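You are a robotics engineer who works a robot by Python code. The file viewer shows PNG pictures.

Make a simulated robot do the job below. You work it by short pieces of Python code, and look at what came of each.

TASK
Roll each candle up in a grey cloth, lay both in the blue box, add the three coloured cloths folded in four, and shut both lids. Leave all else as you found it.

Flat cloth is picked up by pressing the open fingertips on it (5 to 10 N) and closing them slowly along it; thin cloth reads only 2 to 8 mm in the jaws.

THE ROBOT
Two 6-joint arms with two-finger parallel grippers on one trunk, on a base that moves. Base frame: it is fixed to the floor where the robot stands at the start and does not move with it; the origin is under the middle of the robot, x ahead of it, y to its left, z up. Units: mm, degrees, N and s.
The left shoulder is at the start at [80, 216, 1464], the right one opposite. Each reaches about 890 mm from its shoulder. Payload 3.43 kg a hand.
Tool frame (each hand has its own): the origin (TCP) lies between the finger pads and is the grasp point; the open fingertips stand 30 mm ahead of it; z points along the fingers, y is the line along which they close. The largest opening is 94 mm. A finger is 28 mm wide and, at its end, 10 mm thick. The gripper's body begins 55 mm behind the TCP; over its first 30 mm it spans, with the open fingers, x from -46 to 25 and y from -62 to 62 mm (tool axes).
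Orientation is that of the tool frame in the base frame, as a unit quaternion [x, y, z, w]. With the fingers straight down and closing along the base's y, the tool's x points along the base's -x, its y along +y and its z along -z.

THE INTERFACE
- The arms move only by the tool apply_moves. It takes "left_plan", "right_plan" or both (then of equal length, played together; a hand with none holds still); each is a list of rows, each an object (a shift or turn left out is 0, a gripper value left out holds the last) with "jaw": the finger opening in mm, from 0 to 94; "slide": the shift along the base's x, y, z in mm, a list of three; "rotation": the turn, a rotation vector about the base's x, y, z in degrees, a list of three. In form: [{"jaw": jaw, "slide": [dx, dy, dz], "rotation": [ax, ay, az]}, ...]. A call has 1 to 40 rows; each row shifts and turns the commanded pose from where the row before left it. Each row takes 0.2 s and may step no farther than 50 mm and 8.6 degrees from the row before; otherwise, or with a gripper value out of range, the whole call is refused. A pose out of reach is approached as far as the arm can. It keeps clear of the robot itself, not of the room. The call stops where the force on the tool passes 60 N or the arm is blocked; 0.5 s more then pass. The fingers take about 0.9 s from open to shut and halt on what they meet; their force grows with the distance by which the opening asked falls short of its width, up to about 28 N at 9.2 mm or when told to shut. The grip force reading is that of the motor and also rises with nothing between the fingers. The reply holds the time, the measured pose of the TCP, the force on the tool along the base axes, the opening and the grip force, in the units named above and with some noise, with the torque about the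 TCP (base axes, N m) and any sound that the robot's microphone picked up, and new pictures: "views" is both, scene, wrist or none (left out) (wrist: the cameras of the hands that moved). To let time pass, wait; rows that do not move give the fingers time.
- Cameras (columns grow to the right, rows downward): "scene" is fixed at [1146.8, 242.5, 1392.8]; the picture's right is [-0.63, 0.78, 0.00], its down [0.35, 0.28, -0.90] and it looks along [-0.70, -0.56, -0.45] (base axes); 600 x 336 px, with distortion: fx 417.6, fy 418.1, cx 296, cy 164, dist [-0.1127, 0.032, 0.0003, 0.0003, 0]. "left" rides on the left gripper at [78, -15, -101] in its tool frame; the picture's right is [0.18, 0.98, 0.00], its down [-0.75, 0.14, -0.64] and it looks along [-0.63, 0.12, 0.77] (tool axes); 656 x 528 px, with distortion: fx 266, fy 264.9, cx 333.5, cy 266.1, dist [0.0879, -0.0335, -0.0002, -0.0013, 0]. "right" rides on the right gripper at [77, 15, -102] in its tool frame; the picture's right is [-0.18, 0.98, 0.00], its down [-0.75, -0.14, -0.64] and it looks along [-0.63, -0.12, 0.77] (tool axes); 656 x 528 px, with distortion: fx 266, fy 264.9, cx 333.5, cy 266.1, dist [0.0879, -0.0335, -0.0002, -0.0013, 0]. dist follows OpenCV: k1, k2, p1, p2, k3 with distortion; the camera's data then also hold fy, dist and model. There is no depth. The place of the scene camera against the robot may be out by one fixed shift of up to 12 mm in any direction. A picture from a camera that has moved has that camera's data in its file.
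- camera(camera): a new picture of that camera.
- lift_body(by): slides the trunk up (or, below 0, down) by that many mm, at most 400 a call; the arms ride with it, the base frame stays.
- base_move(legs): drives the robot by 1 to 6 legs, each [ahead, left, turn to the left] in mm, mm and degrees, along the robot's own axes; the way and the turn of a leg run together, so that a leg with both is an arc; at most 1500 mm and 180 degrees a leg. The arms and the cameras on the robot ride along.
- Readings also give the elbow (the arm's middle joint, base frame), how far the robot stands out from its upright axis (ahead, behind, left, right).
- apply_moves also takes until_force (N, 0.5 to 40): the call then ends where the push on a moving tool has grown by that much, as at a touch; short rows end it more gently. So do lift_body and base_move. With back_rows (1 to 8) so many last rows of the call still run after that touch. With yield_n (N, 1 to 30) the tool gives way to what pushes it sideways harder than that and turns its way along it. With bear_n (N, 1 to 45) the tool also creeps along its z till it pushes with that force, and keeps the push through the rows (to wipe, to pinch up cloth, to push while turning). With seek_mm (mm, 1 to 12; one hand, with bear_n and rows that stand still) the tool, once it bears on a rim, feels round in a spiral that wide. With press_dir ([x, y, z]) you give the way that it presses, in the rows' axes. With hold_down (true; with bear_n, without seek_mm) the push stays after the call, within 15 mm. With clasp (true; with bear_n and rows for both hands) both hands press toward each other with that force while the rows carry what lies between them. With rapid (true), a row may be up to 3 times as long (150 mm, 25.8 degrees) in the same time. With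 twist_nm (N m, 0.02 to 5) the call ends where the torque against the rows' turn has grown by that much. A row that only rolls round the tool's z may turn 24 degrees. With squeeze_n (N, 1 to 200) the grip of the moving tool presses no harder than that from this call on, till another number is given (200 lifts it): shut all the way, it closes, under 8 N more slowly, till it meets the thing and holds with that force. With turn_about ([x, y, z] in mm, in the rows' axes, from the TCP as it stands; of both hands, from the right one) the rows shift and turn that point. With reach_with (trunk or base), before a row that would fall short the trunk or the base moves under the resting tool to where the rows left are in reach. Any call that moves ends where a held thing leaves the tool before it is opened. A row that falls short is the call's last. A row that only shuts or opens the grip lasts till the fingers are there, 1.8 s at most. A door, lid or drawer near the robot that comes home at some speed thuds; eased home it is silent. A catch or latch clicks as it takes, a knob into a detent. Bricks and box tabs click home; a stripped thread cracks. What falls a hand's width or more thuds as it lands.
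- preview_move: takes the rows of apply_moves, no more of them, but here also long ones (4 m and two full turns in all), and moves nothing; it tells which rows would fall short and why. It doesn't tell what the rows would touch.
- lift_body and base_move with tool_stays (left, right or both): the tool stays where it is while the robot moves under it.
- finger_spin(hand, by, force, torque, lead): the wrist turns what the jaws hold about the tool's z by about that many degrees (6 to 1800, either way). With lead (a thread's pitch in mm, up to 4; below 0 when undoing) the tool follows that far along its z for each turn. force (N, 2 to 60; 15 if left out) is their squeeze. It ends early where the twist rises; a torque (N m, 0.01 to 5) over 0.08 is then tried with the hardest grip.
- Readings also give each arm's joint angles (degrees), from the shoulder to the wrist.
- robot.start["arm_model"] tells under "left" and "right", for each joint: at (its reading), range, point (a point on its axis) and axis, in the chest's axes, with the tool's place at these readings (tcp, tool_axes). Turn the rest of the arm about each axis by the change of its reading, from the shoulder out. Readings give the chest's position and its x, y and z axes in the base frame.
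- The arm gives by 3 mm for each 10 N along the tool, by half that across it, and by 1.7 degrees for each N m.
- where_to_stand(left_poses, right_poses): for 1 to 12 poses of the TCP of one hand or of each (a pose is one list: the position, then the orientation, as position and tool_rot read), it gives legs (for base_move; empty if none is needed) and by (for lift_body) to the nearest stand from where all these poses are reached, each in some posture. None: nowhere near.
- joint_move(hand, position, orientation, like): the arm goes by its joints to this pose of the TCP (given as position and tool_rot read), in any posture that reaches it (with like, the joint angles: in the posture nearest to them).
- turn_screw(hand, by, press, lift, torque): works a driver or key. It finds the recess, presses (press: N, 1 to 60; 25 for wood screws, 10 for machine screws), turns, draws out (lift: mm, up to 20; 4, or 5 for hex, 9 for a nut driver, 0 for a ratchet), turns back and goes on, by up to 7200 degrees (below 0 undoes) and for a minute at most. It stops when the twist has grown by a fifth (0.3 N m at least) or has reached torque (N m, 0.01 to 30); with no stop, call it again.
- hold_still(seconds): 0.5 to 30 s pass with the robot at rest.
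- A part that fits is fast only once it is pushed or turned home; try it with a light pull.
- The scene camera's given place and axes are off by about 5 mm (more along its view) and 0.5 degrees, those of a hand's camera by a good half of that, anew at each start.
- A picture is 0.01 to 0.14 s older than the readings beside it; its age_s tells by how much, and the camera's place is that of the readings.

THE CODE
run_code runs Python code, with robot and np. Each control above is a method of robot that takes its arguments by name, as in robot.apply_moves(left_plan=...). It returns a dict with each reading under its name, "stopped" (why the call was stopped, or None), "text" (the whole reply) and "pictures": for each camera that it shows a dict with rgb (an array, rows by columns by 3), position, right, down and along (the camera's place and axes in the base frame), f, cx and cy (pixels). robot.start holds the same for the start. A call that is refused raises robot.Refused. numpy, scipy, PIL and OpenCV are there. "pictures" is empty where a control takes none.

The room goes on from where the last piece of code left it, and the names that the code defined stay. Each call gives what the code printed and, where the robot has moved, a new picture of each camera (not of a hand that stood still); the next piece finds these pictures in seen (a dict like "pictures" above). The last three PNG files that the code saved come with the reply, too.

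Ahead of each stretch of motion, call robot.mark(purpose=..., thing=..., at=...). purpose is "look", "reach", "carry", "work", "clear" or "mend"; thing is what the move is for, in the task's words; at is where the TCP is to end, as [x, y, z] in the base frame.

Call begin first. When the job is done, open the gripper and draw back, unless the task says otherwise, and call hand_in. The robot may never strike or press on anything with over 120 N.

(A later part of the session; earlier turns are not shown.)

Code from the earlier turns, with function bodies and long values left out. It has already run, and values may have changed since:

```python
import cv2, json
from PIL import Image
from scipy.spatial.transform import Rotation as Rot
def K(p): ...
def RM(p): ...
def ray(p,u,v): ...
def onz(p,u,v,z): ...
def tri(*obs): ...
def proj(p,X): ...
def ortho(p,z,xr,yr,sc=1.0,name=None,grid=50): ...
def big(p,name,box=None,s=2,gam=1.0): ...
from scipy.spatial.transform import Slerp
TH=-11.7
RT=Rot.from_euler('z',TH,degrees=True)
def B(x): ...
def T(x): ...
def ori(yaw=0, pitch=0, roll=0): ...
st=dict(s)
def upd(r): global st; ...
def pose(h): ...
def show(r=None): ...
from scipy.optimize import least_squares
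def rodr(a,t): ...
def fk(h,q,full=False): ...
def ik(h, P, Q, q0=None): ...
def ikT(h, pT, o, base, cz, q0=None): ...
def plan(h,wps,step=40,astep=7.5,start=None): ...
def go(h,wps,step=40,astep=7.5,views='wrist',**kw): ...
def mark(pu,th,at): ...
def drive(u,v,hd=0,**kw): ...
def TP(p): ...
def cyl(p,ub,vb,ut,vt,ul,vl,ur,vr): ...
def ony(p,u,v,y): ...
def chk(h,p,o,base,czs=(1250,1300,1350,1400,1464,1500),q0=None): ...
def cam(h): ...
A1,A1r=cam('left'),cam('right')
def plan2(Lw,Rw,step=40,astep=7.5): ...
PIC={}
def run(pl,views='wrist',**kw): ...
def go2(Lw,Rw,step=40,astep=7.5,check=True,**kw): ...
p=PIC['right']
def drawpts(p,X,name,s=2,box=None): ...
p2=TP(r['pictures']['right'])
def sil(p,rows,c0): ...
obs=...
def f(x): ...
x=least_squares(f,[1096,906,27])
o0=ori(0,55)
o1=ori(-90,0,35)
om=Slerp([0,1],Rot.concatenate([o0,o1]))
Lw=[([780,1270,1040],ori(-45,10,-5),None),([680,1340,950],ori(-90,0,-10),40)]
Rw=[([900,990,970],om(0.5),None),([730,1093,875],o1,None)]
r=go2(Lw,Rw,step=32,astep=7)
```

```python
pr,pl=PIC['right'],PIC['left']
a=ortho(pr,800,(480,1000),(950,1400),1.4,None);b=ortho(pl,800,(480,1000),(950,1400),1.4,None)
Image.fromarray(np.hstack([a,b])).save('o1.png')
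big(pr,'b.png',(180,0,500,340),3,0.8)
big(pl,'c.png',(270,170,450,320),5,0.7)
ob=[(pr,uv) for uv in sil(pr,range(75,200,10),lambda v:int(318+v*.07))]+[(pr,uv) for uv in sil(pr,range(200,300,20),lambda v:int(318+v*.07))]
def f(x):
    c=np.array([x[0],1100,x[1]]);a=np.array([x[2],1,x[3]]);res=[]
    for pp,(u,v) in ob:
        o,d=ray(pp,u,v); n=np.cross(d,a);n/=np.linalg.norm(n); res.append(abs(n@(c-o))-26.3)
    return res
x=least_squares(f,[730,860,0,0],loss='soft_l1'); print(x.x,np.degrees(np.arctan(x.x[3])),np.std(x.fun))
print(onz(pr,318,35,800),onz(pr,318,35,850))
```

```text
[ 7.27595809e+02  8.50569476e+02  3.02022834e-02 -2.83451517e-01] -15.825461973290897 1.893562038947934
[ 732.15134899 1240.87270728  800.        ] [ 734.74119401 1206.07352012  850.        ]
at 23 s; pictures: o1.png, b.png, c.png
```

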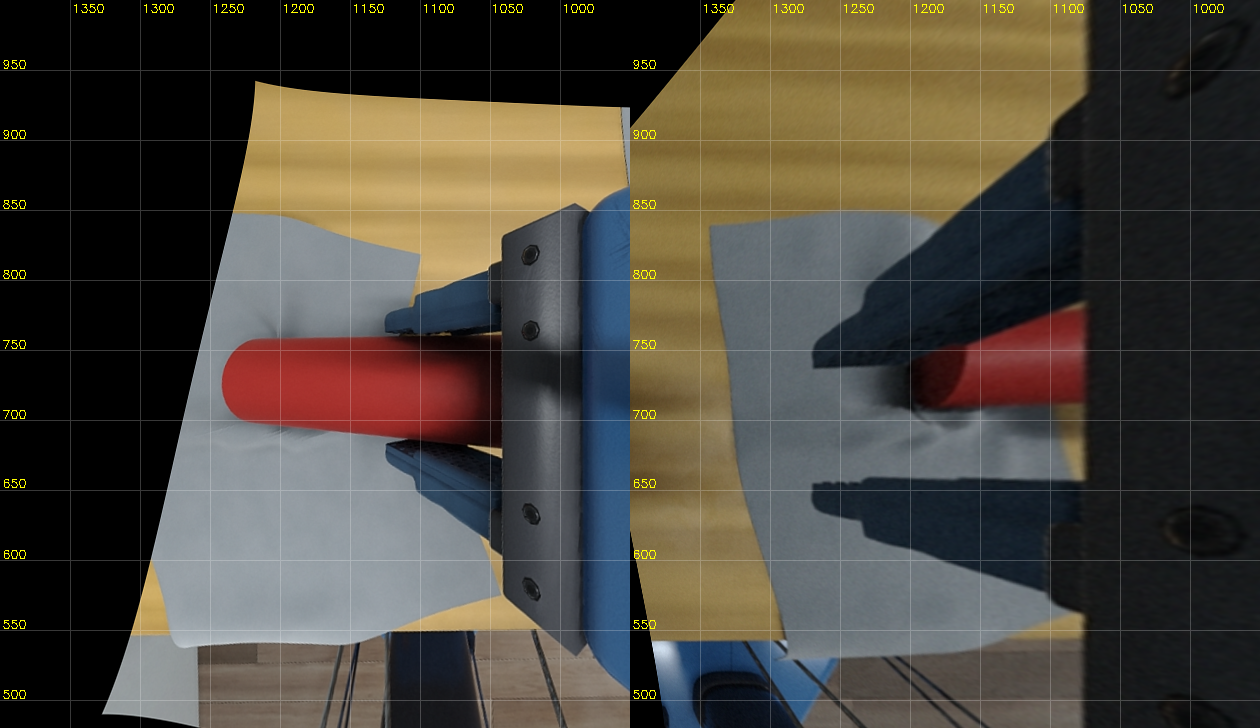

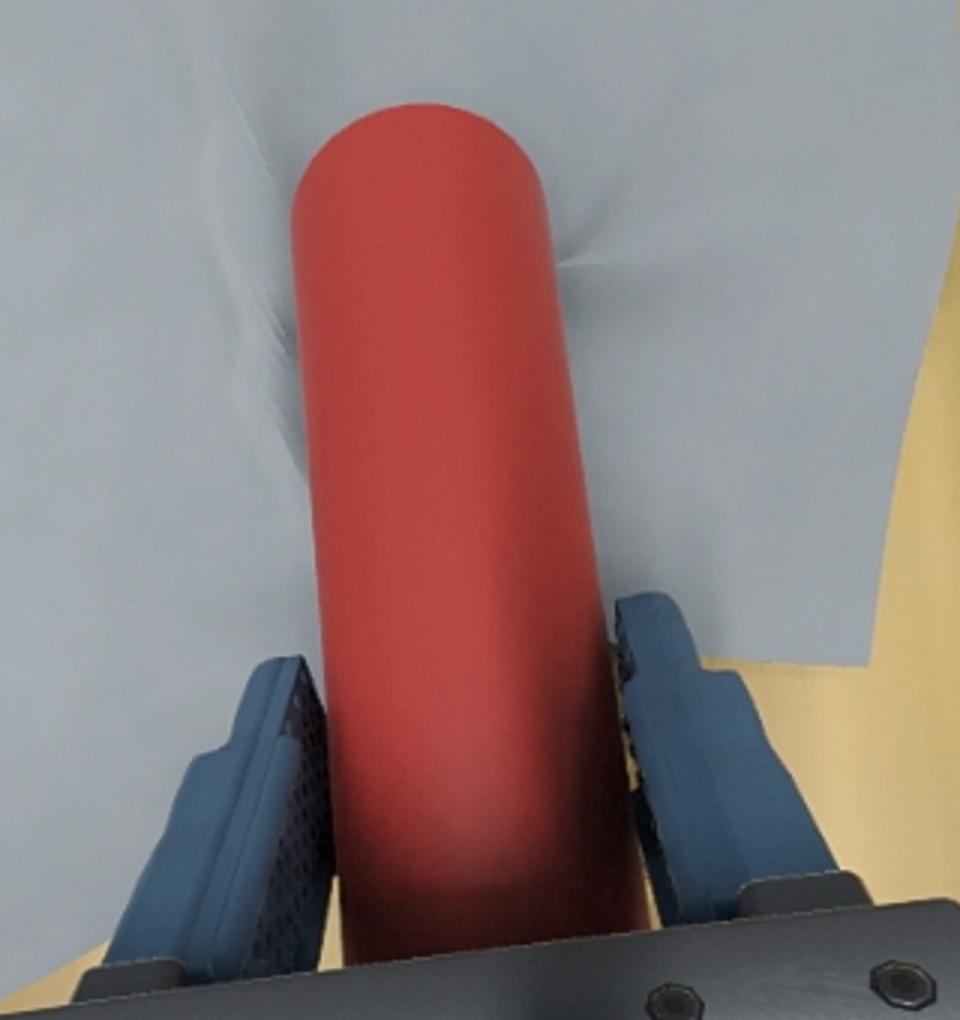

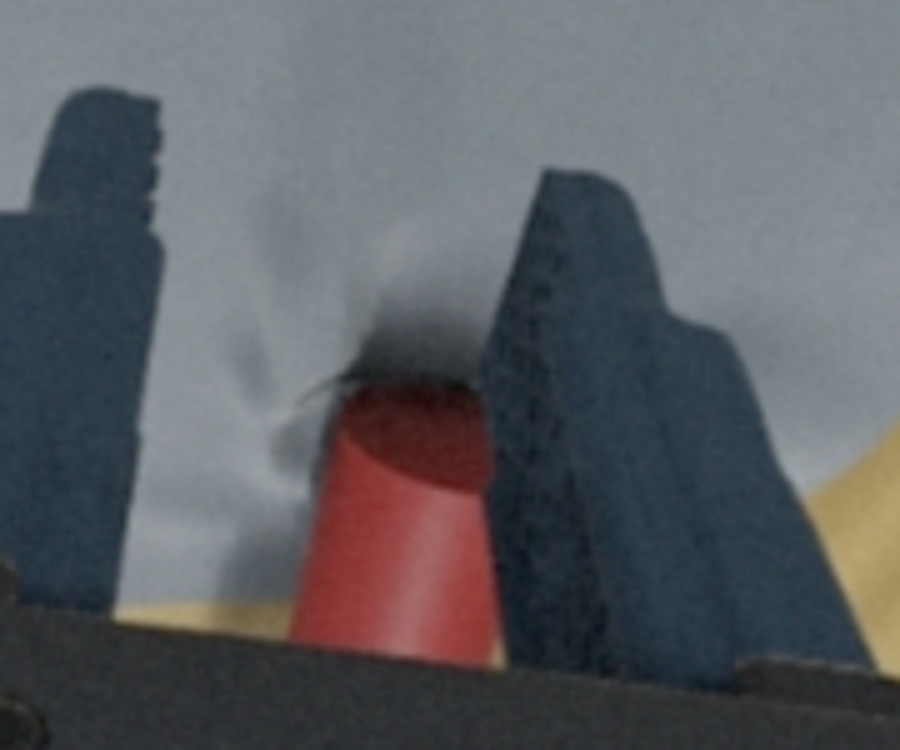

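```python
mark('mend','grey cloth',[850,1065,875])
r=go2(None,[([850,1065,875],o1,None)],step=14)
pr=PIC['right'];pl=cam('left')
def two(pr,pl,xr=(480,1050),yr=(930,1400),sc=1.35,z=800,name='o1.png'):
    a=ortho(pl,z,xr,yr,sc,None);b=ortho(pr,z,xr,yr,sc,None)
    Image.fromarray(np.hstack([a,b])).save(name)
two(pr,pl)
```

```text
t 24.7 stopped None
  left T [ 679.6 1340.8  951. ] z [ 0.   -0.17 -0.98] y [ 1. -0.  0.] F [ 0.9 -0.6  1.2] w 40.0 g 0.1 q [12.4, 0.0, 0.0, 109.6, 10.5, -111.3, -98.4]
  right T [ 850.8 1063.6  874.5] z [ 0.01  0.58 -0.82] y [ 1.   -0.    0.01] F [-0.8 -0.6 -0.9] w 57.3 g 21.9 q [-8.4, 31.1, 0.0, 45.4, 36.5, -74.0, 88.4]
  base T [ 258.5 1091.4] -0.4 chest z 1443.8
at 25 s; pictures: scene, right, o1.png
```

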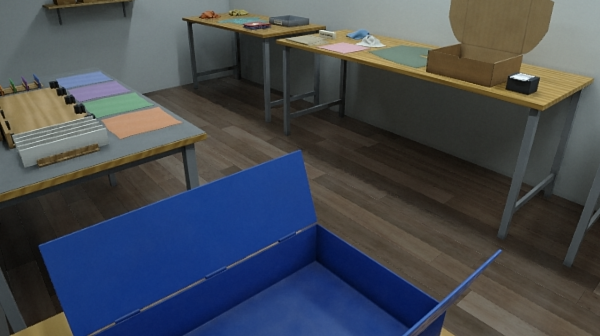

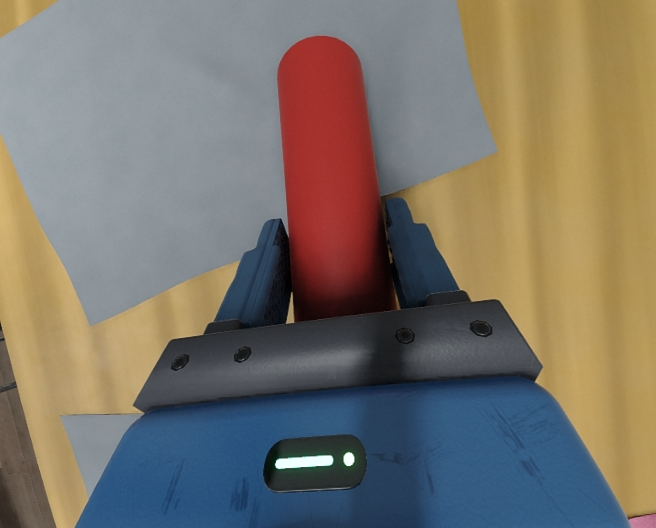

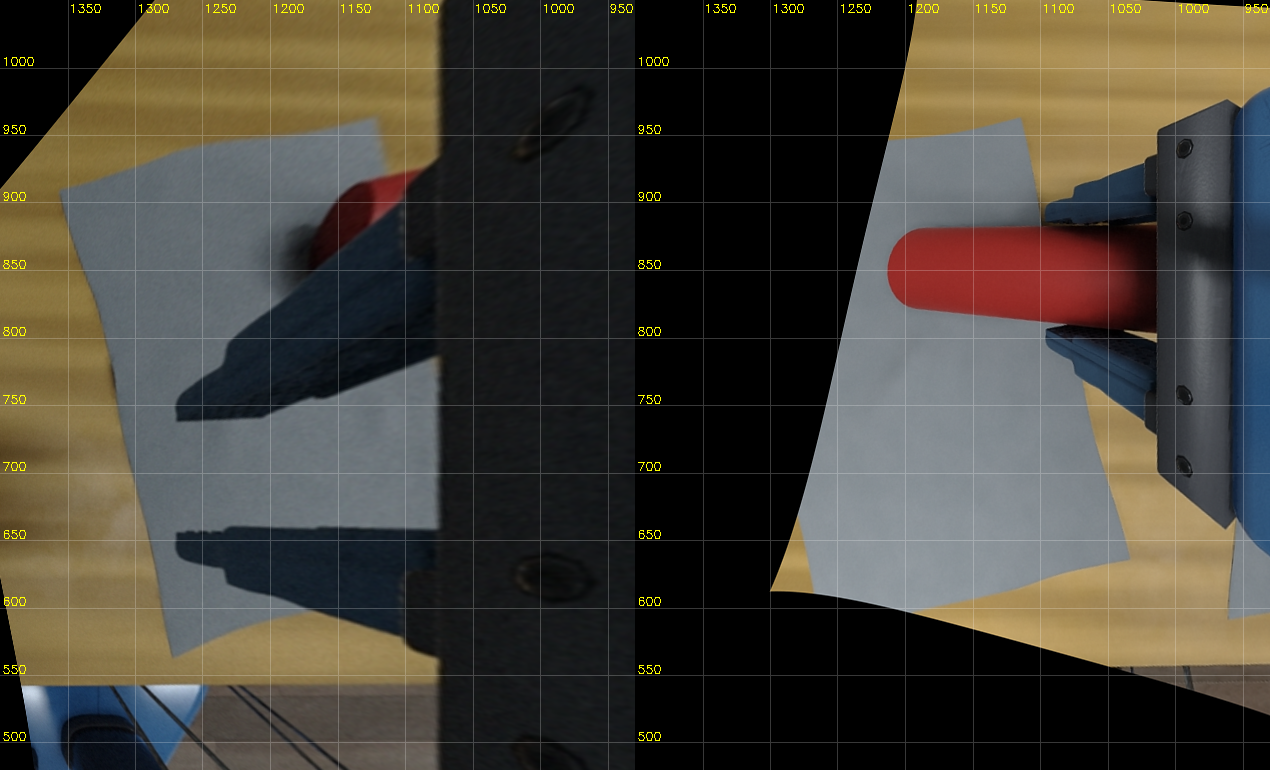

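```python
def cf(C,ang):
    a=np.array([np.cos(np.radians(ang)),np.sin(np.radians(ang)),0]);b=np.array([-a[1],a[0],0])
    return lambda x,y,z: np.array([C[0],C[1],0])+a*x+b*y+np.array([0,0,z])
def oc(ang,yaw=0,pitch=0,roll=0):
    return RT*Rot.from_euler('z',ang,degrees=True)*RT.inv()*ori(yaw,pitch,roll)
def zdir(o): return (RT.inv()*o).as_matrix()[:,2]
def arcG(g,Lc=109): g=np.radians(g); return Lc*np.cos(g)-26*np.sin(g),Lc*np.sin(g)+26*np.cos(g)
G0=T(pose('right')[0])+18.4*zdir(o1); h0,v0=arcG(16); foot=G0+[0,h0,-v0]; print(G0,foot)
W=[]
for g in(28,40,52,62):
    h,v=arcG(g); W.append((foot+[0,-h,v+1]-18.4*zdir(o1),o1,None,24))
F2=cf((767,1195),13.7); o2=oc(13.7,-90,0,35)
W.append((W[-1][0]+[-8,8,22],o1,None,20))
W.append((F2(-33,80-5,800+132)-18.4*zdir(o2),o2,None,22))
mark('mend','candle',W[-1][0])
Lw=[None]*4+[([690,1370,965],ori(-90,0,-12),None),([700,1440,990],ori(-90,0,-20),None)]
r=go2(Lw,W,step=30)
pr,pl=PIC['right'],PIC['left']
```

```text
[ 850.78672412 1074.18174423  859.42760239] [ 850.78672412 1171.79269784  804.39032651]
PREVIEW: left hand would fall short: row 9, 10, 11, 12, 13, 14, 15 (row 9: joint 5 at its end (1 is at the shoulder); short by 8.0 mm and 1.0 degrees; the last pose is in reach with the trunk moved by 50.0 mm; with reach_with the robot looks for a place from which the rows are in reach)
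at 25 s; pictures: scene
```

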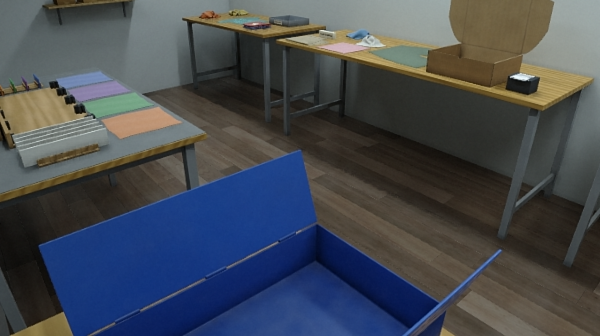

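```python
def here(): 
    b=st['robot x, y, heading'];t=T([b[0],b[1],0]);return (t[0],t[1],b[2]-TH)
def ikh(h,p,o,cz=None,q0=None): return ikT(h,p,o,here(),cz or st['chest position'][2],q0)
print(ikh('left',[700,1440,900],ori(-90,0,-12)))
Lw=[None]*4+[([686,1370,935],ori(-90,0,-10),None),([700,1440,900],ori(-90,0,-12),None)]
r=go2(Lw,W,step=30)
pr,pl=PIC['right'],PIC['left']
```

```text
(array([  26.4,    7.1,    0. ,   91.6,   11.1, -103.8, -113.9]), 0.0)
t 28.3 stopped None
  left T [ 700.4 1439.7  899.9] z [-0.   -0.21 -0.98] y [ 1.  0. -0.] F [-1.2 -0.9  0.5] w 40.0 g 0.1 q [26.6, 7.7, 0.0, 91.0, 11.0, -103.8, -114.1]
  right T [ 720.2 1249.9  946.6] z [-0.14  0.56 -0.82] y [ 0.97  0.24 -0.01] F [ 1.5  0.  -3.3] w 57.1 g 21.1 q [-32.9, 22.1, 0.0, 73.3, 33.1, -84.1, 108.6]
  base T [ 258.4 1091.4] -0.4 chest z 1443.8
at 28 s; pictures: scene, right, left
```

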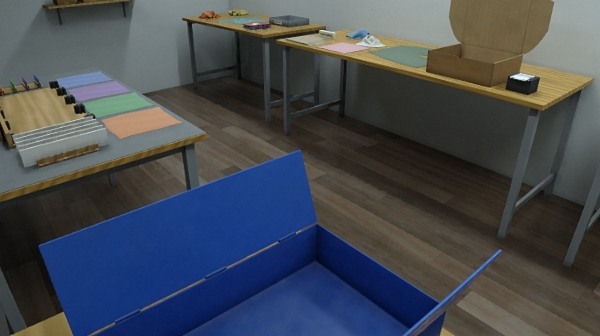

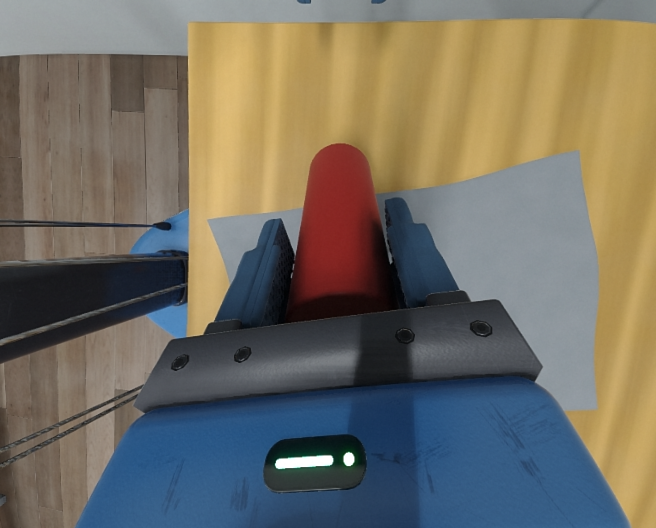

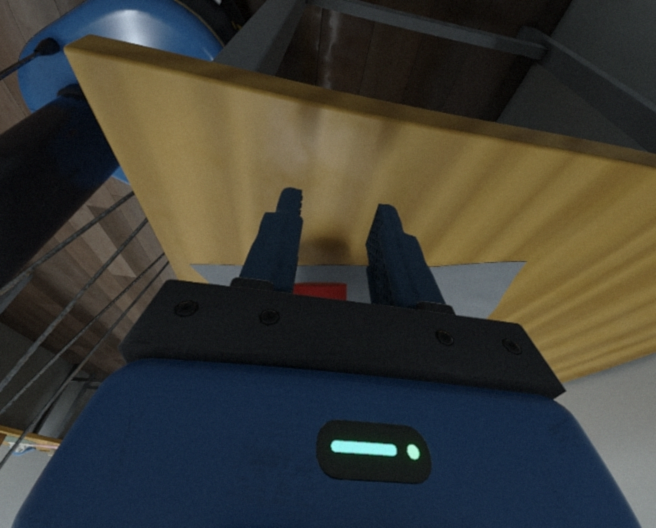

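```python
def redmask(p):
    a=p['rgb'].astype(int); return (a[...,0]>1.6*a[...,1])&(a[...,0]>1.6*a[...,2])&(a[...,0]>30)&(abs(a[...,1]-a[...,2])<25)
def fitcandle(p,h,rows=(0,215)):
    m=redmask(p).astype(np.uint8); n,lab=cv2.connectedComponents(m); m=(lab==lab[240,335]).astype(np.uint8)
    c=max(cv2.findContours(m,cv2.RETR_EXTERNAL,cv2.CHAIN_APPROX_NONE)[0],key=len)[:,0]
    c=c[(c[:,1]>rows[0]+1)&(c[:,1]<rows[1])][::5]
    P,Q=pose(h);P=T(P);M=(RT.inv()*Q).as_matrix()
    t=np.linspace(0,2*np.pi,90)
    def model(x):
        g=np.radians(x[0]); ax=M@np.array([np.cos(g),0,np.sin(g)]);e1=M[:,1];e2=np.cross(ax,e1)
        G=P+M@np.array([0,x[3],x[1]])
        X=np.vstack([G+ax*l+26.3*(np.outer(np.cos(t),e1)+np.outer(np.sin(t),e2)) for l in(x[2],-20)])
        return X,G,ax
    def f(x):
        hull=cv2.convexHull(proj(p,model(x)[0]).astype(np.float32))
        return [cv2.pointPolygonTest(hull,(float(u),float(v)),True)-.5 for u,v in c]+[(x[1]-18.4)*.3,(x[2]-109)*.5]
    x=least_squares(f,[80,18,109,0],diff_step=1e-2,x_scale=1,loss='soft_l1'); X,G,ax=model(x.x)
    print('fit',x.x.round(1),np.std(x.fun).round(2),'G',G.round(1),'ax',ax.round(2),'tilt',np.degrees(np.arcsin(-ax[2])).round(1),'lowest',X[np.argmin(X[:,2])].round(1))
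    return G,ax,x.x
G,ax,xx=fitcandle(pr,'right')
two(pr,pl,yr=(1000,1470))
print([onz(pr,u,v,800).round() for u,v in((208,219),(578,151),(596,409))])
```

```text
fit [ 97.4  13.6 131.5   0. ] 4.4 G [ 718.3 1257.5  935.4] ax [-0.11  0.45 -0.89] tilt 62.4 lowest [ 709.2 1294.   806.7]
[array([ 568., 1266.,  800.]), array([ 910., 1351.,  800.]), array([ 963., 1119.,  800.])]
at 28 s; pictures: o1.png
```

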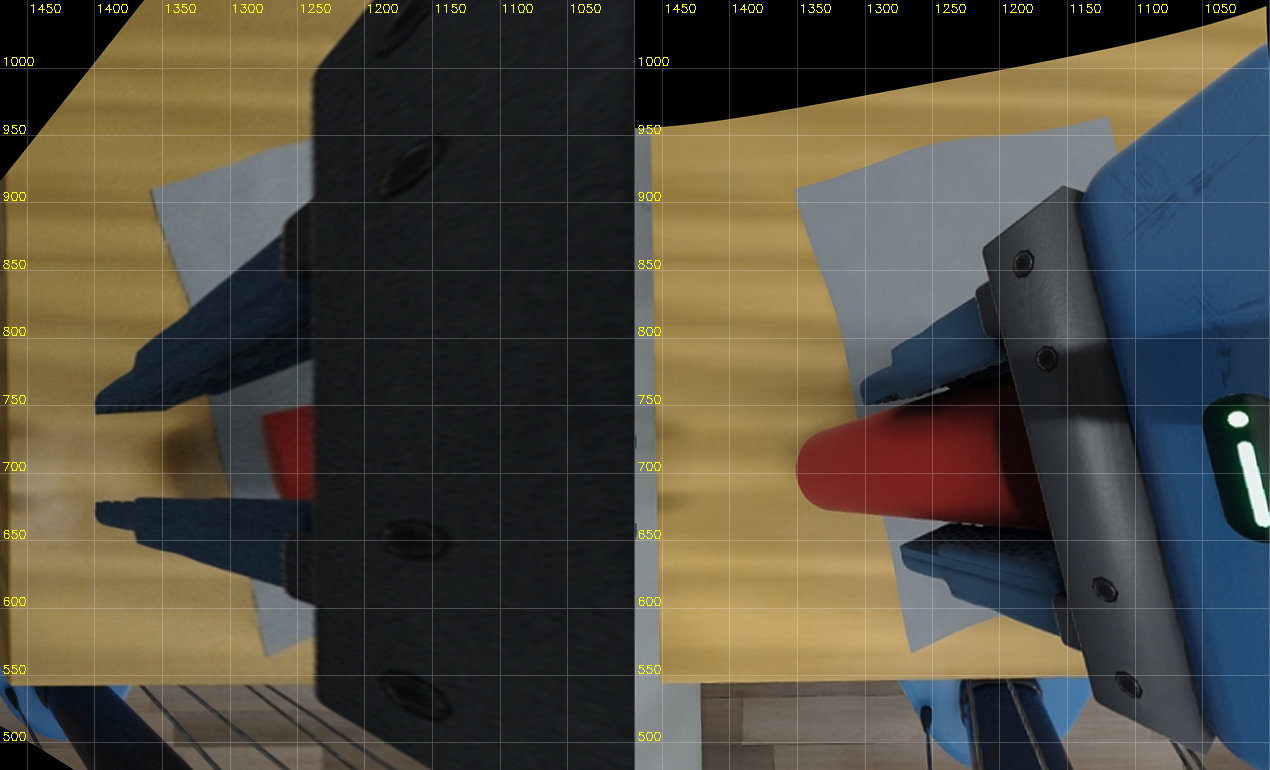

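```python
def redmask(p):
    a=p['rgb'].astype(int); return (a[...,0]>1.9*a[...,1])&(a[...,0]>1.9*a[...,2])&(a[...,0]>30)
from scipy.optimize import minimize
def fitcandle(p,h,rmax=210,extra=[],x0=(90,18,109)):
    m=redmask(p).astype(np.uint8); n,lab=cv2.connectedComponents(m); m=(lab==lab[rmax,335]).astype(np.uint8)
    c=max(cv2.findContours(m,cv2.RETR_EXTERNAL,cv2.CHAIN_APPROX_NONE)[0],key=len)[:,0]
    c=c[(c[:,1]>2)&(c[:,1]<rmax)][::4]
    P,Q=pose(h);P=T(P);M=(RT.inv()*Q).as_matrix()
    t=np.linspace(0,2*np.pi,90)
    def model(x):
        g=np.radians(x[0]); ax=M@np.array([np.cos(g),0,np.sin(g)]);e1=M[:,1];e2=np.cross(ax,e1)
        G=P+M@np.array([0,x[3],x[1]])
        X=np.vstack([G+ax*l+26.3*(np.outer(np.cos(t),e1)+np.outer(np.sin(t),e2)) for l in(x[2],0)])
        return X,G,ax
    def f(x):
        X=model(x)[0];hull=cv2.convexHull(proj(p,X).astype(np.float32))
        res=[cv2.pointPolygonTest(hull,(float(u),float(v)),True)-.5 for u,v in c]+[(x[1]-18.4)*.5,(x[2]-109)*.5]
        for pp,uv in extra:
            res.append(cv2.pointPolygonTest(cv2.convexHull(proj(pp,X).astype(np.float32)),uv,True))
        return np.array(res)
    x=minimize(lambda x:np.sum(np.sqrt(1+f(x)**2)),np.r_[x0,0.5],method='Nelder-Mead',options=dict(maxfev=1500,initial_simplex=np.r_[x0,0]+np.vstack([np.zeros(4),np.diag([8,3,5,2])]))); X,G,ax=model(x.x)
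    print('fit',x.x.round(1),np.std(f(x.x)).round(2),'G',G.round(1),'ax',ax.round(2),'tilt',np.degrees(np.arcsin(-ax[2])).round(1),'lowest',X[np.argmin(X[:,2])].round(1))
    return G,ax,X
G,ax,X=fitcandle(pr,'right',extra=[(pl,(300.,283.)),(pl,(340.,284.5))])
drawpts(pr,X[::3],'b.png');drawpts(pl,X[::3],'c.png')
```

```text
fit [ 96.7  16.4 114.2   2.1] 2.8 G [ 719.9 1259.5  933.1] ax [-0.12  0.46 -0.88] tilt 61.7 lowest [ 712.4 1289.7  820.1]
at 28 s; pictures: b.png, c.png
```

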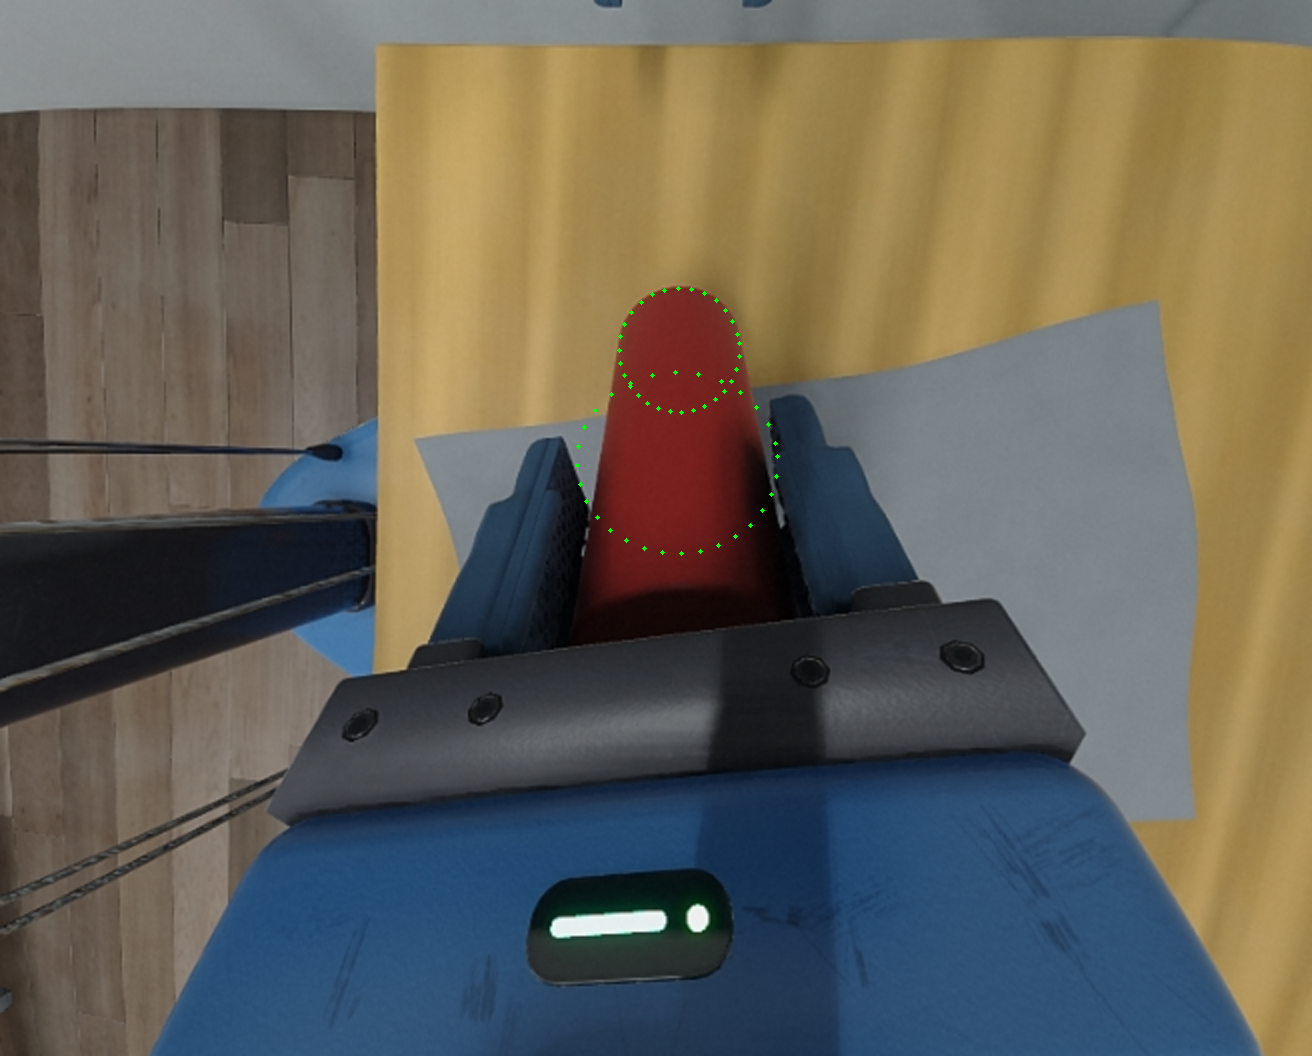

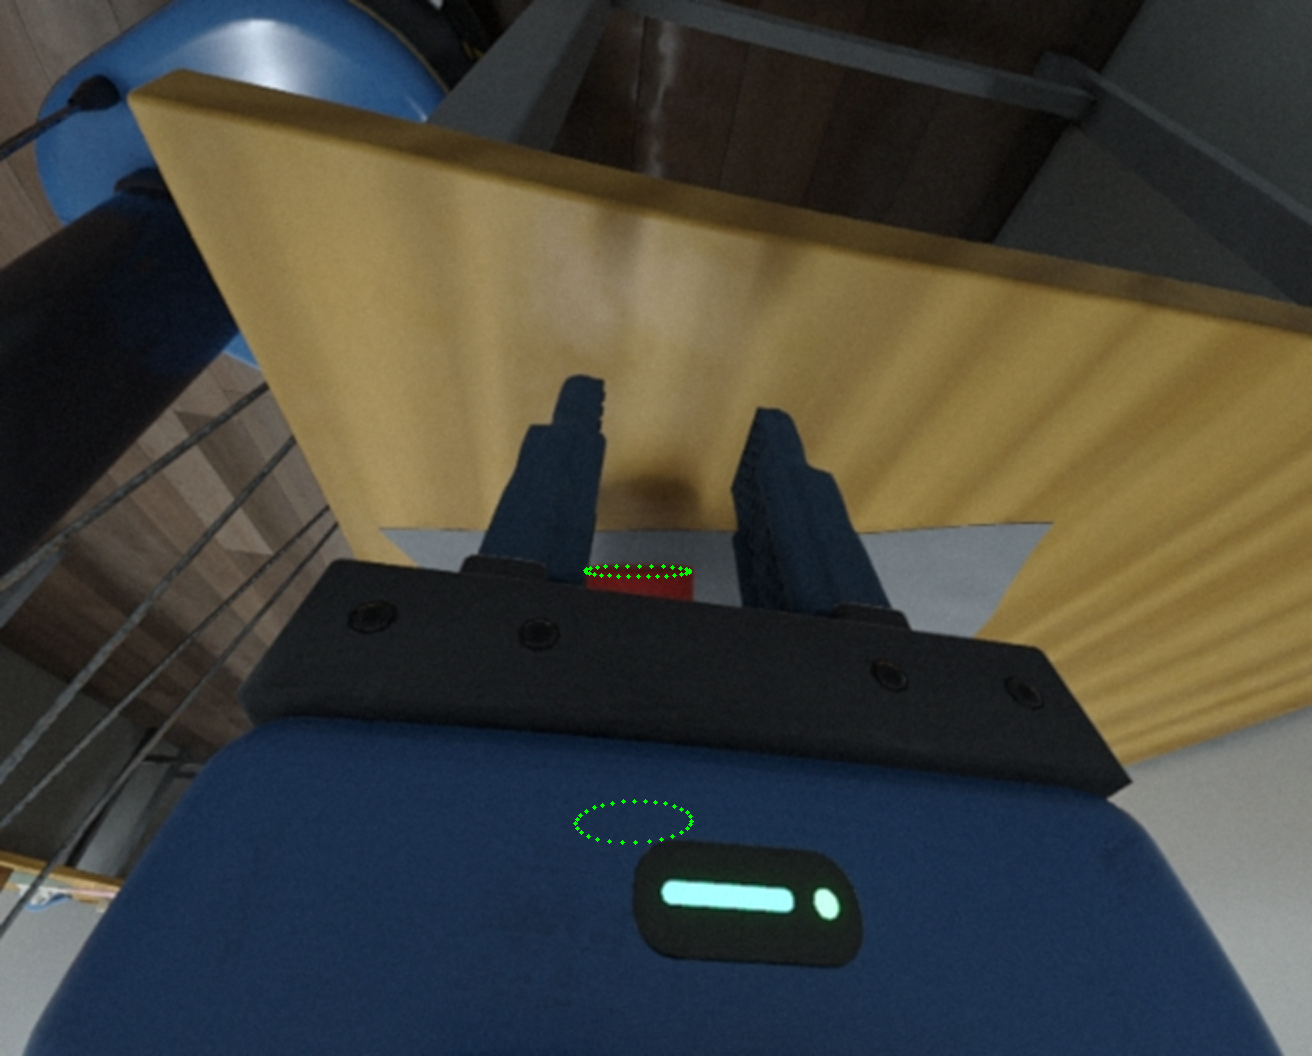

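```python
F2=cf((767,1192),13.7); zd=zdir(o2)
W=[]
h,v=arcG(62,113); W.append((F2(-33,80-h,804+v+8)-16.4*zd,o2,None,16))
for g in(62,50,38,26,14,5):
    h,v=arcG(g,113); W.append((F2(-33,80-h,804+v)-16.4*zd,o2,None,14))
h,v=arcG(0,113); last=F2(-33,80-h,804+v-1)-16.4*zd
mark('carry','candle',last)
W.append((last,o2,None,5))
r=go2(None,W)
```

```text
t 32.0 stopped None
  left T [ 700.  1439.6  900. ] z [-0.   -0.21 -0.98] y [ 1.  0. -0.] F [-1.3 -0.4  0.5] w 40.0 g 0.0 q [26.5, 7.6, 0.0, 91.0, 11.0, -103.9, -114.1]
  right T [ 744.7 1142.5  842.5] z [-0.14  0.56 -0.82] y [ 0.97  0.24 -0.  ] F [ 0.3 -1.  -1.1] w 56.7 g 20.2 q [-20.0, 20.8, 0.0, 56.3, 35.9, -76.0, 87.3]
  base T [ 258.4 1091.4] -0.4 chest z 1443.8
at 32 s; pictures: scene, right
```

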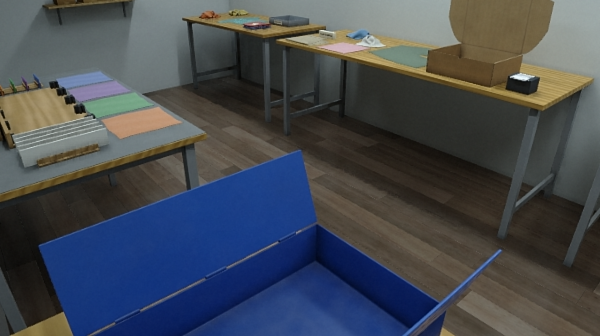

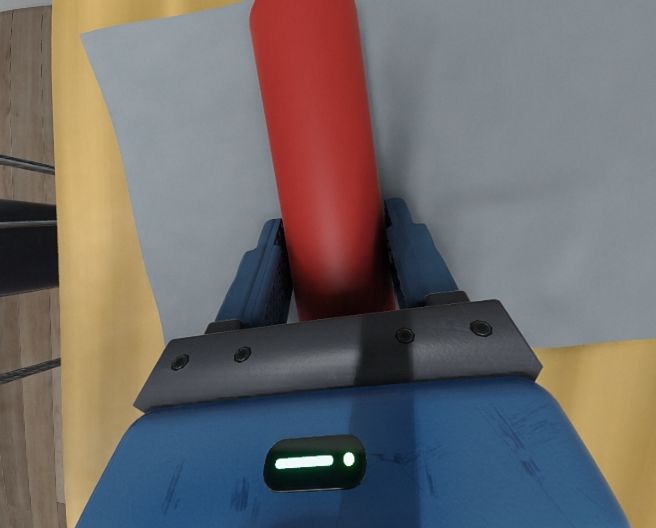

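```python
r=run({'right_plan':[dict(slide=[0,0,-1.5])]*5},until_force=5)
G,ax,X=fitcandle(PIC['right'],'right',x0=(35,16,113))
```

```text
t 33.6 stopped stopped in row 5 (right hand): the force on the tool changed by as much as was asked; the commanded pose now lies on the row's line, as far along as the tool got
  left T [ 699.9 1439.6  900. ] z [-0.   -0.21 -0.98] y [ 1.  0. -0.] F [-1.5  0.1  0.8] w 40.0 g 0.1 q [26.5, 7.6, 0.0, 91.1, 11.0, -103.9, -114.1]
  right T [ 745.5 1142.7  839.6] z [-0.14  0.55 -0.82] y [0.97 0.24 0.  ] F [ 1.1 -1.2 -0.3] w 56.7 g 19.5 q [-20.0, 21.2, 0.0, 55.0, 35.9, -75.5, 86.7]
  base T [ 258.5 1091.4] -0.4 chest z 1443.8
fit [ 3.510e+01  2.110e+01  1.038e+02 -1.000e-01] 0.42 G [ 742.5 1154.3  822.3] ax [-0.24  0.97 -0.01] tilt 0.4 lowest [ 718.1 1255.1  795.3]
at 34 s; pictures: scene
```

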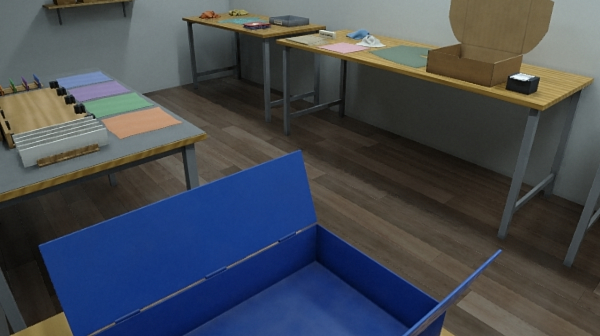

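```python
oL=oc(13.7,-90);oR=oc(13.7,90)
for h,b_,o in(('left',65,oL),('right',-65,oR)):
    print(ikh(h,F2(-148,b_,826),o,q0=[0,10,0,90,0,-90,-90 if h=='left' else -60]),ikh(h,F2(20,b_,850),oc(13.7,-90 if h=='left' else 90,-20),q0=[0,10,0,90,0,-90,-90 if h=='left' else -60]))
pR=T(pose('right')[0])
mark('clear','candle',pR-55*zd)
r=go2(None,[(None,None,64),(None,None,80),(pR-55*zd,None,None,20)],views='wrist')
mark('reach','grey cloth',F2(-148,-65,860))
Lw=[([670,1400,910],oc(5,-90,0,-8),None),([640,1330,900],oc(10,-90,0,-4),None),(F2(-148,65,865),oL,38)]
Rw=[(F2(-70,-95,915),oc(13.7,-30,0,15),60),(F2(-120,-85,900),oc(13.7,30,0,5),38),(F2(-148,-65,865),oR,38)]
r=go2(Lw,Rw,astep=8.4)
pr,pl=PIC['right'],PIC['left']
two(pr,pl,z=797)
```

```text
(array([-17.5, -11.2,   0. ,  98.8,   0. , -87.6, -58.4]), 0.0) (array([ -3. ,  26.5,   0. ,  53.2,   5.9, -98.8, -72.9]), 0.0)
(array([-36.3,   3.2,   0. ,  83.8,   0. , -87.1, -67.8]), 0.0) (array([-27.7,  50.1,   0. ,  12.5,   4.6, -78.8, -77.8]), 31.6)
t 35.6 stopped None
  left T [ 699.8 1439.6  900.1] z [-0.   -0.21 -0.98] y [ 1.  0. -0.] F [-1.5 -0.3  1.1] w 40.0 g 0.0 q [26.5, 7.6, 0.0, 91.0, 11.0, -103.9, -114.1]
  right T [ 752.8 1112.   884.7] z [-0.13  0.56 -0.82] y [0.97 0.24 0.01] F [ 1.  -0.4  0.1] w 79.6 g 0.0 q [-16.1, 18.1, 0.0, 68.2, 35.1, -85.5, 89.2]
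  base T [ 258.4 1091.4] -0.4 chest z 1443.8
t 40.9 stopped None
  left T [ 607.6 1220.1  865. ] z [-0.  0. -1.] y [ 0.97  0.23 -0.  ] F [-0.5  0.3  0.3] w 37.0 g 0.1 q [-16.9, -11.5, 0.0, 106.2, 0.0, -94.8, -59.4]
  right T [ 637.4 1094.4  864.5] z [ 0.01 -0.   -1.  ] y [-0.97 -0.24 -0.01] F [ 1.1 -1.2  0.3] w 37.5 g 0.0 q [-36.8, 2.9, 0.0, 91.2, -0.3, -94.0, -67.5]
  base T [ 258.4 1091.4] -0.4 chest z 1443.8
at 41 s; pictures: scene, right, left, o1.png
```

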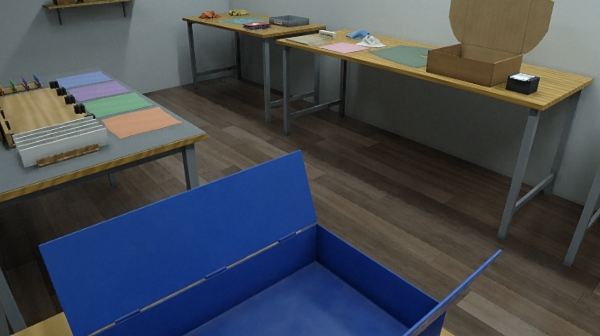

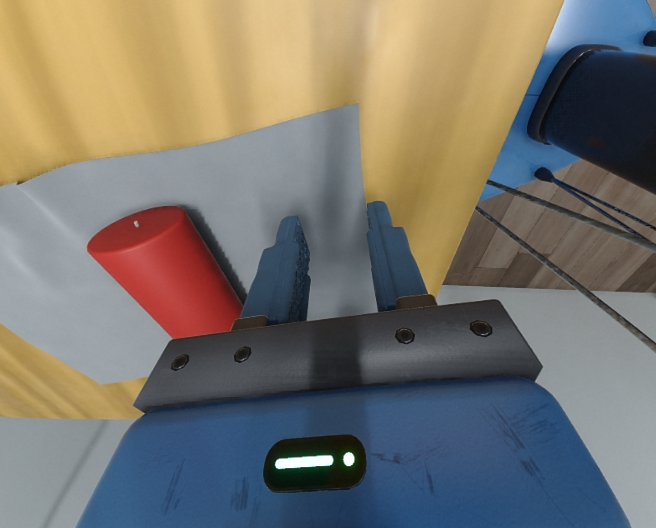

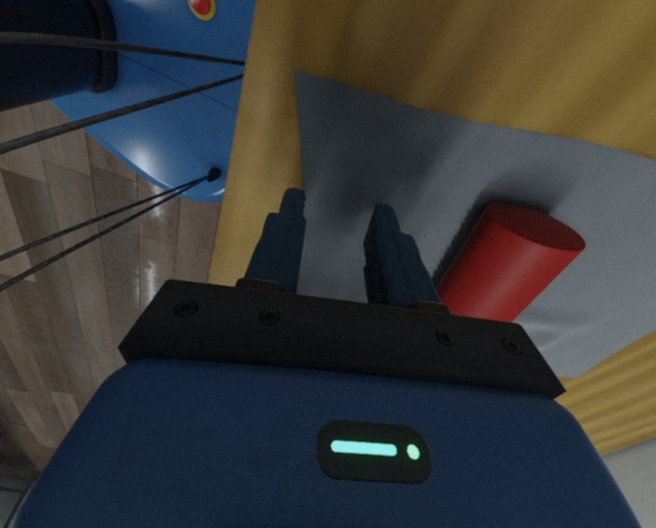

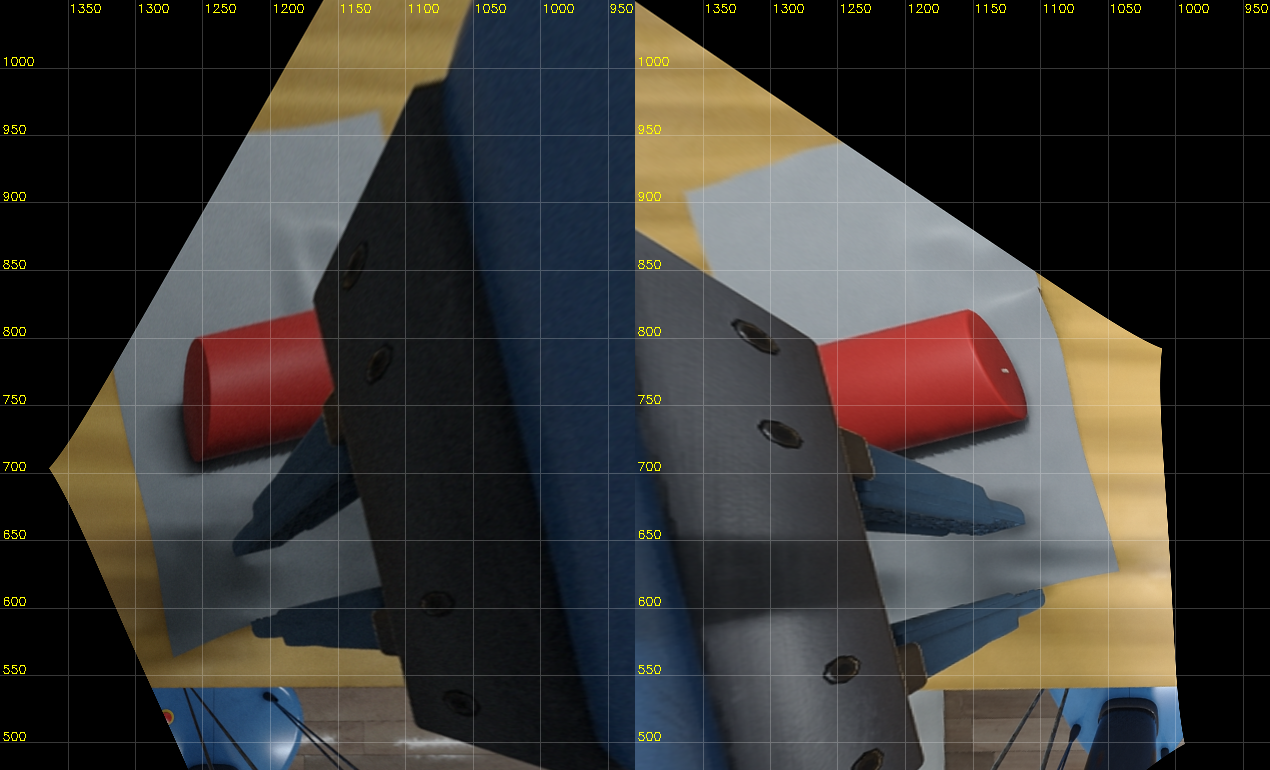

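```python
mark('reach','grey cloth',F2(-142,-65,828))
r=go2([(F2(-142,65,834),oL,None,16)],[(F2(-142,-65,834),oR,None,16)],views='none')
mark('work','grey cloth',F2(-142,-65,828))
r=run({'left_plan':[{}]*5,'right_plan':[{}]*5},bear_n=7)
```

```text
t 41.9 stopped None
  left T [ 613.5 1221.8  833.9] z [ 0.   -0.01 -1.  ] y [0.97 0.24 0.  ] F [ 0.4 -0.4  0.2] w 37.0 g 0.0 q [-16.0, -10.5, 0.0, 99.7, 0.2, -88.8, -59.8]
  right T [ 644.5 1095.1  833.5] z [-0.  0. -1.] y [-0.97 -0.23  0.  ] F [ 0.5 -1.4  0.6] w 37.5 g 0.0 q [-35.9, 4.5, 0.0, 83.7, 0.2, -88.2, -67.7]
  base T [ 258.4 1091.4] -0.4 chest z 1443.8
t 43.1 stopped None
  left T [ 613.7 1221.8  831.3] z [ 0.   -0.01 -1.  ] y [ 0.97  0.24 -0.  ] F [-0.9  0.4  7.9] w 37.0 g 0.0 q [-15.9, -10.3, 0.0, 98.9, 0.3, -88.5, -59.9]
  right T [ 644.7 1095.5  831.4] z [-0.  0. -1.] y [-0.97 -0.23  0.  ] F [-0.7 -1.6  5.6] w 37.5 g 0.0 q [-35.9, 4.7, 0.0, 83.0, 0.2, -87.8, -67.7]
  base T [ 258.4 1091.4] -0.4 chest z 1443.8
at 43 s; pictures: scene, right, left
```

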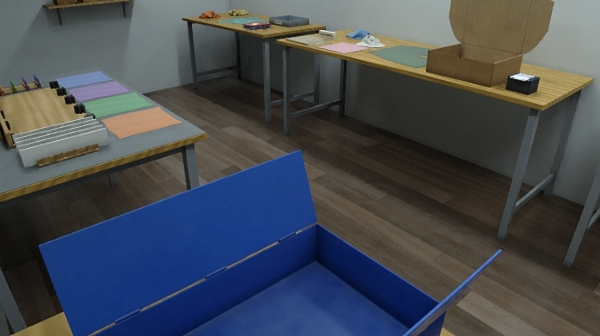

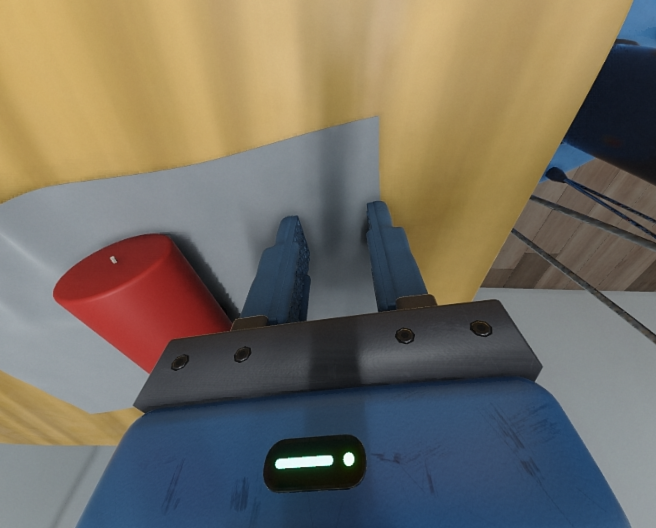

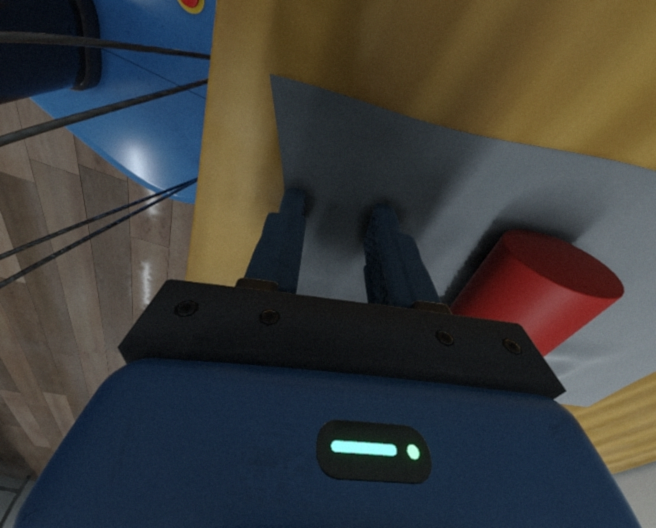

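```python
ZT=800
aB=B([np.cos(np.radians(13.7)),np.sin(np.radians(13.7)),0])
def pinchrows(d,js):
    return [dict(jaw=j,slide=(d*k).tolist()) for j,k in js]
js=[(31,2.5),(25,2.5),(19,2.5),(13,2.5),(6,2.5),(0,2),(0,0),(0,0)]
r=run({'left_plan':pinchrows(aB,js),'right_plan':pinchrows(aB,js)},bear_n=7,squeeze_n=200)
```

```text
t 44.9 stopped None
  left T [ 627.1 1224.5  831.3] z [ 0. -0. -1.] y [ 0.97  0.24 -0.  ] F [-2.2 -1.3  4.9] w 1.9 g 25.1 q [-14.8, -8.3, 0.0, 97.1, 0.2, -88.8, -61.0]
  right T [ 658.  1099.4  831.4] z [-0.  0. -1.] y [-0.97 -0.23 -0.  ] F [-0.8  0.   6.4] w 1.8 g 26.5 q [-35.3, 6.8, 0.0, 80.4, 0.3, -87.2, -68.4]
  base T [ 258.4 1091.4] -0.4 chest z 1443.8
at 45 s; pictures: scene, right, left
```

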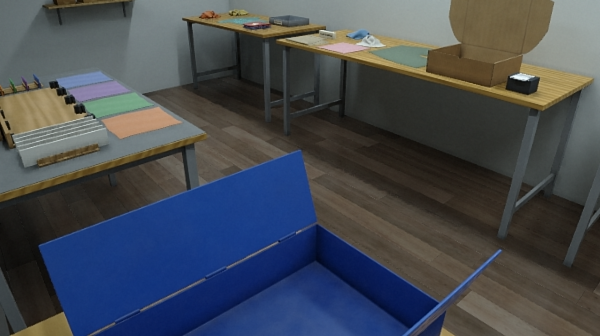

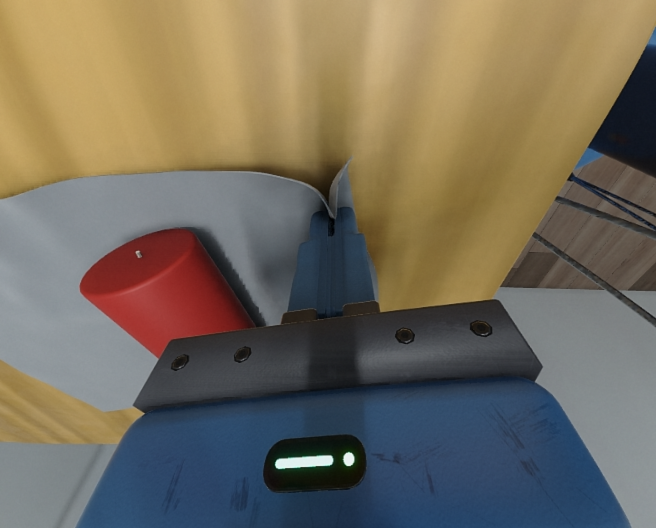

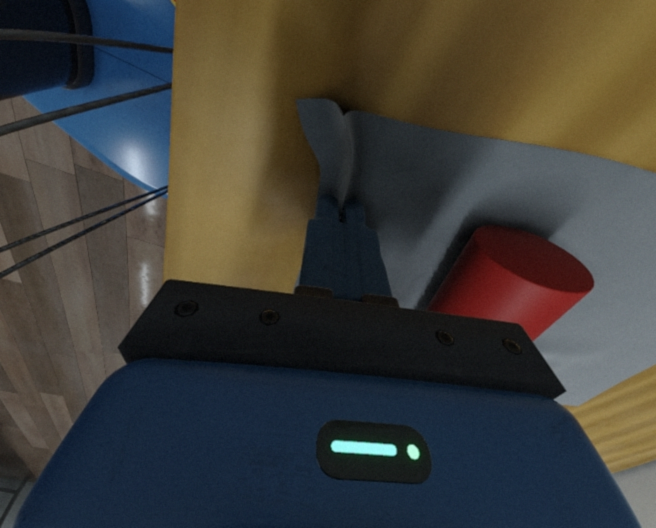

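```python
pr,pl=PIC['right'],PIC['left']
def pair(pl,pr,box,s=3,gl=0.65,gr=0.9,name='b.png',boxr=None):
    ims=[]
    for p,g,bx in((pl,gl,box),(pr,gr,boxr or box)):
        a=(255*(p['rgb']/255.)**g).astype(np.uint8)[bx[1]:bx[3],bx[0]:bx[2]]
        ims.append(cv2.resize(a,None,fx=s,fy=s,interpolation=cv2.INTER_CUBIC))
    Image.fromarray(np.hstack(ims)).save(name)
pair(pl,pr,(260,80,420,260),4)
def toF(X,C=(767,1192),ang=13.7):
    X=np.array(X,float);d=X[...,:2]-C;c,s_=np.cos(np.radians(ang)),np.sin(np.radians(ang))
    return np.stack([d[...,0]*c+d[...,1]*s_,-d[...,0]*s_+d[...,1]*c,X[...,2]],-1).round(1)
print('top centre',toF(onz(pr,140,257,829)),'foot centre',toF(onz(pl,534,256,829)))
print(toF(T(pose('left')[0])),toF(T(pose('right')[0])))
```

```text
top centre [-36.8 -79.1 829. ] foot centre [-32.   79.7 829. ]
[-128.2   64.7  831.3] [-127.8  -64.2  831.4]
at 45 s; pictures: b.png
```

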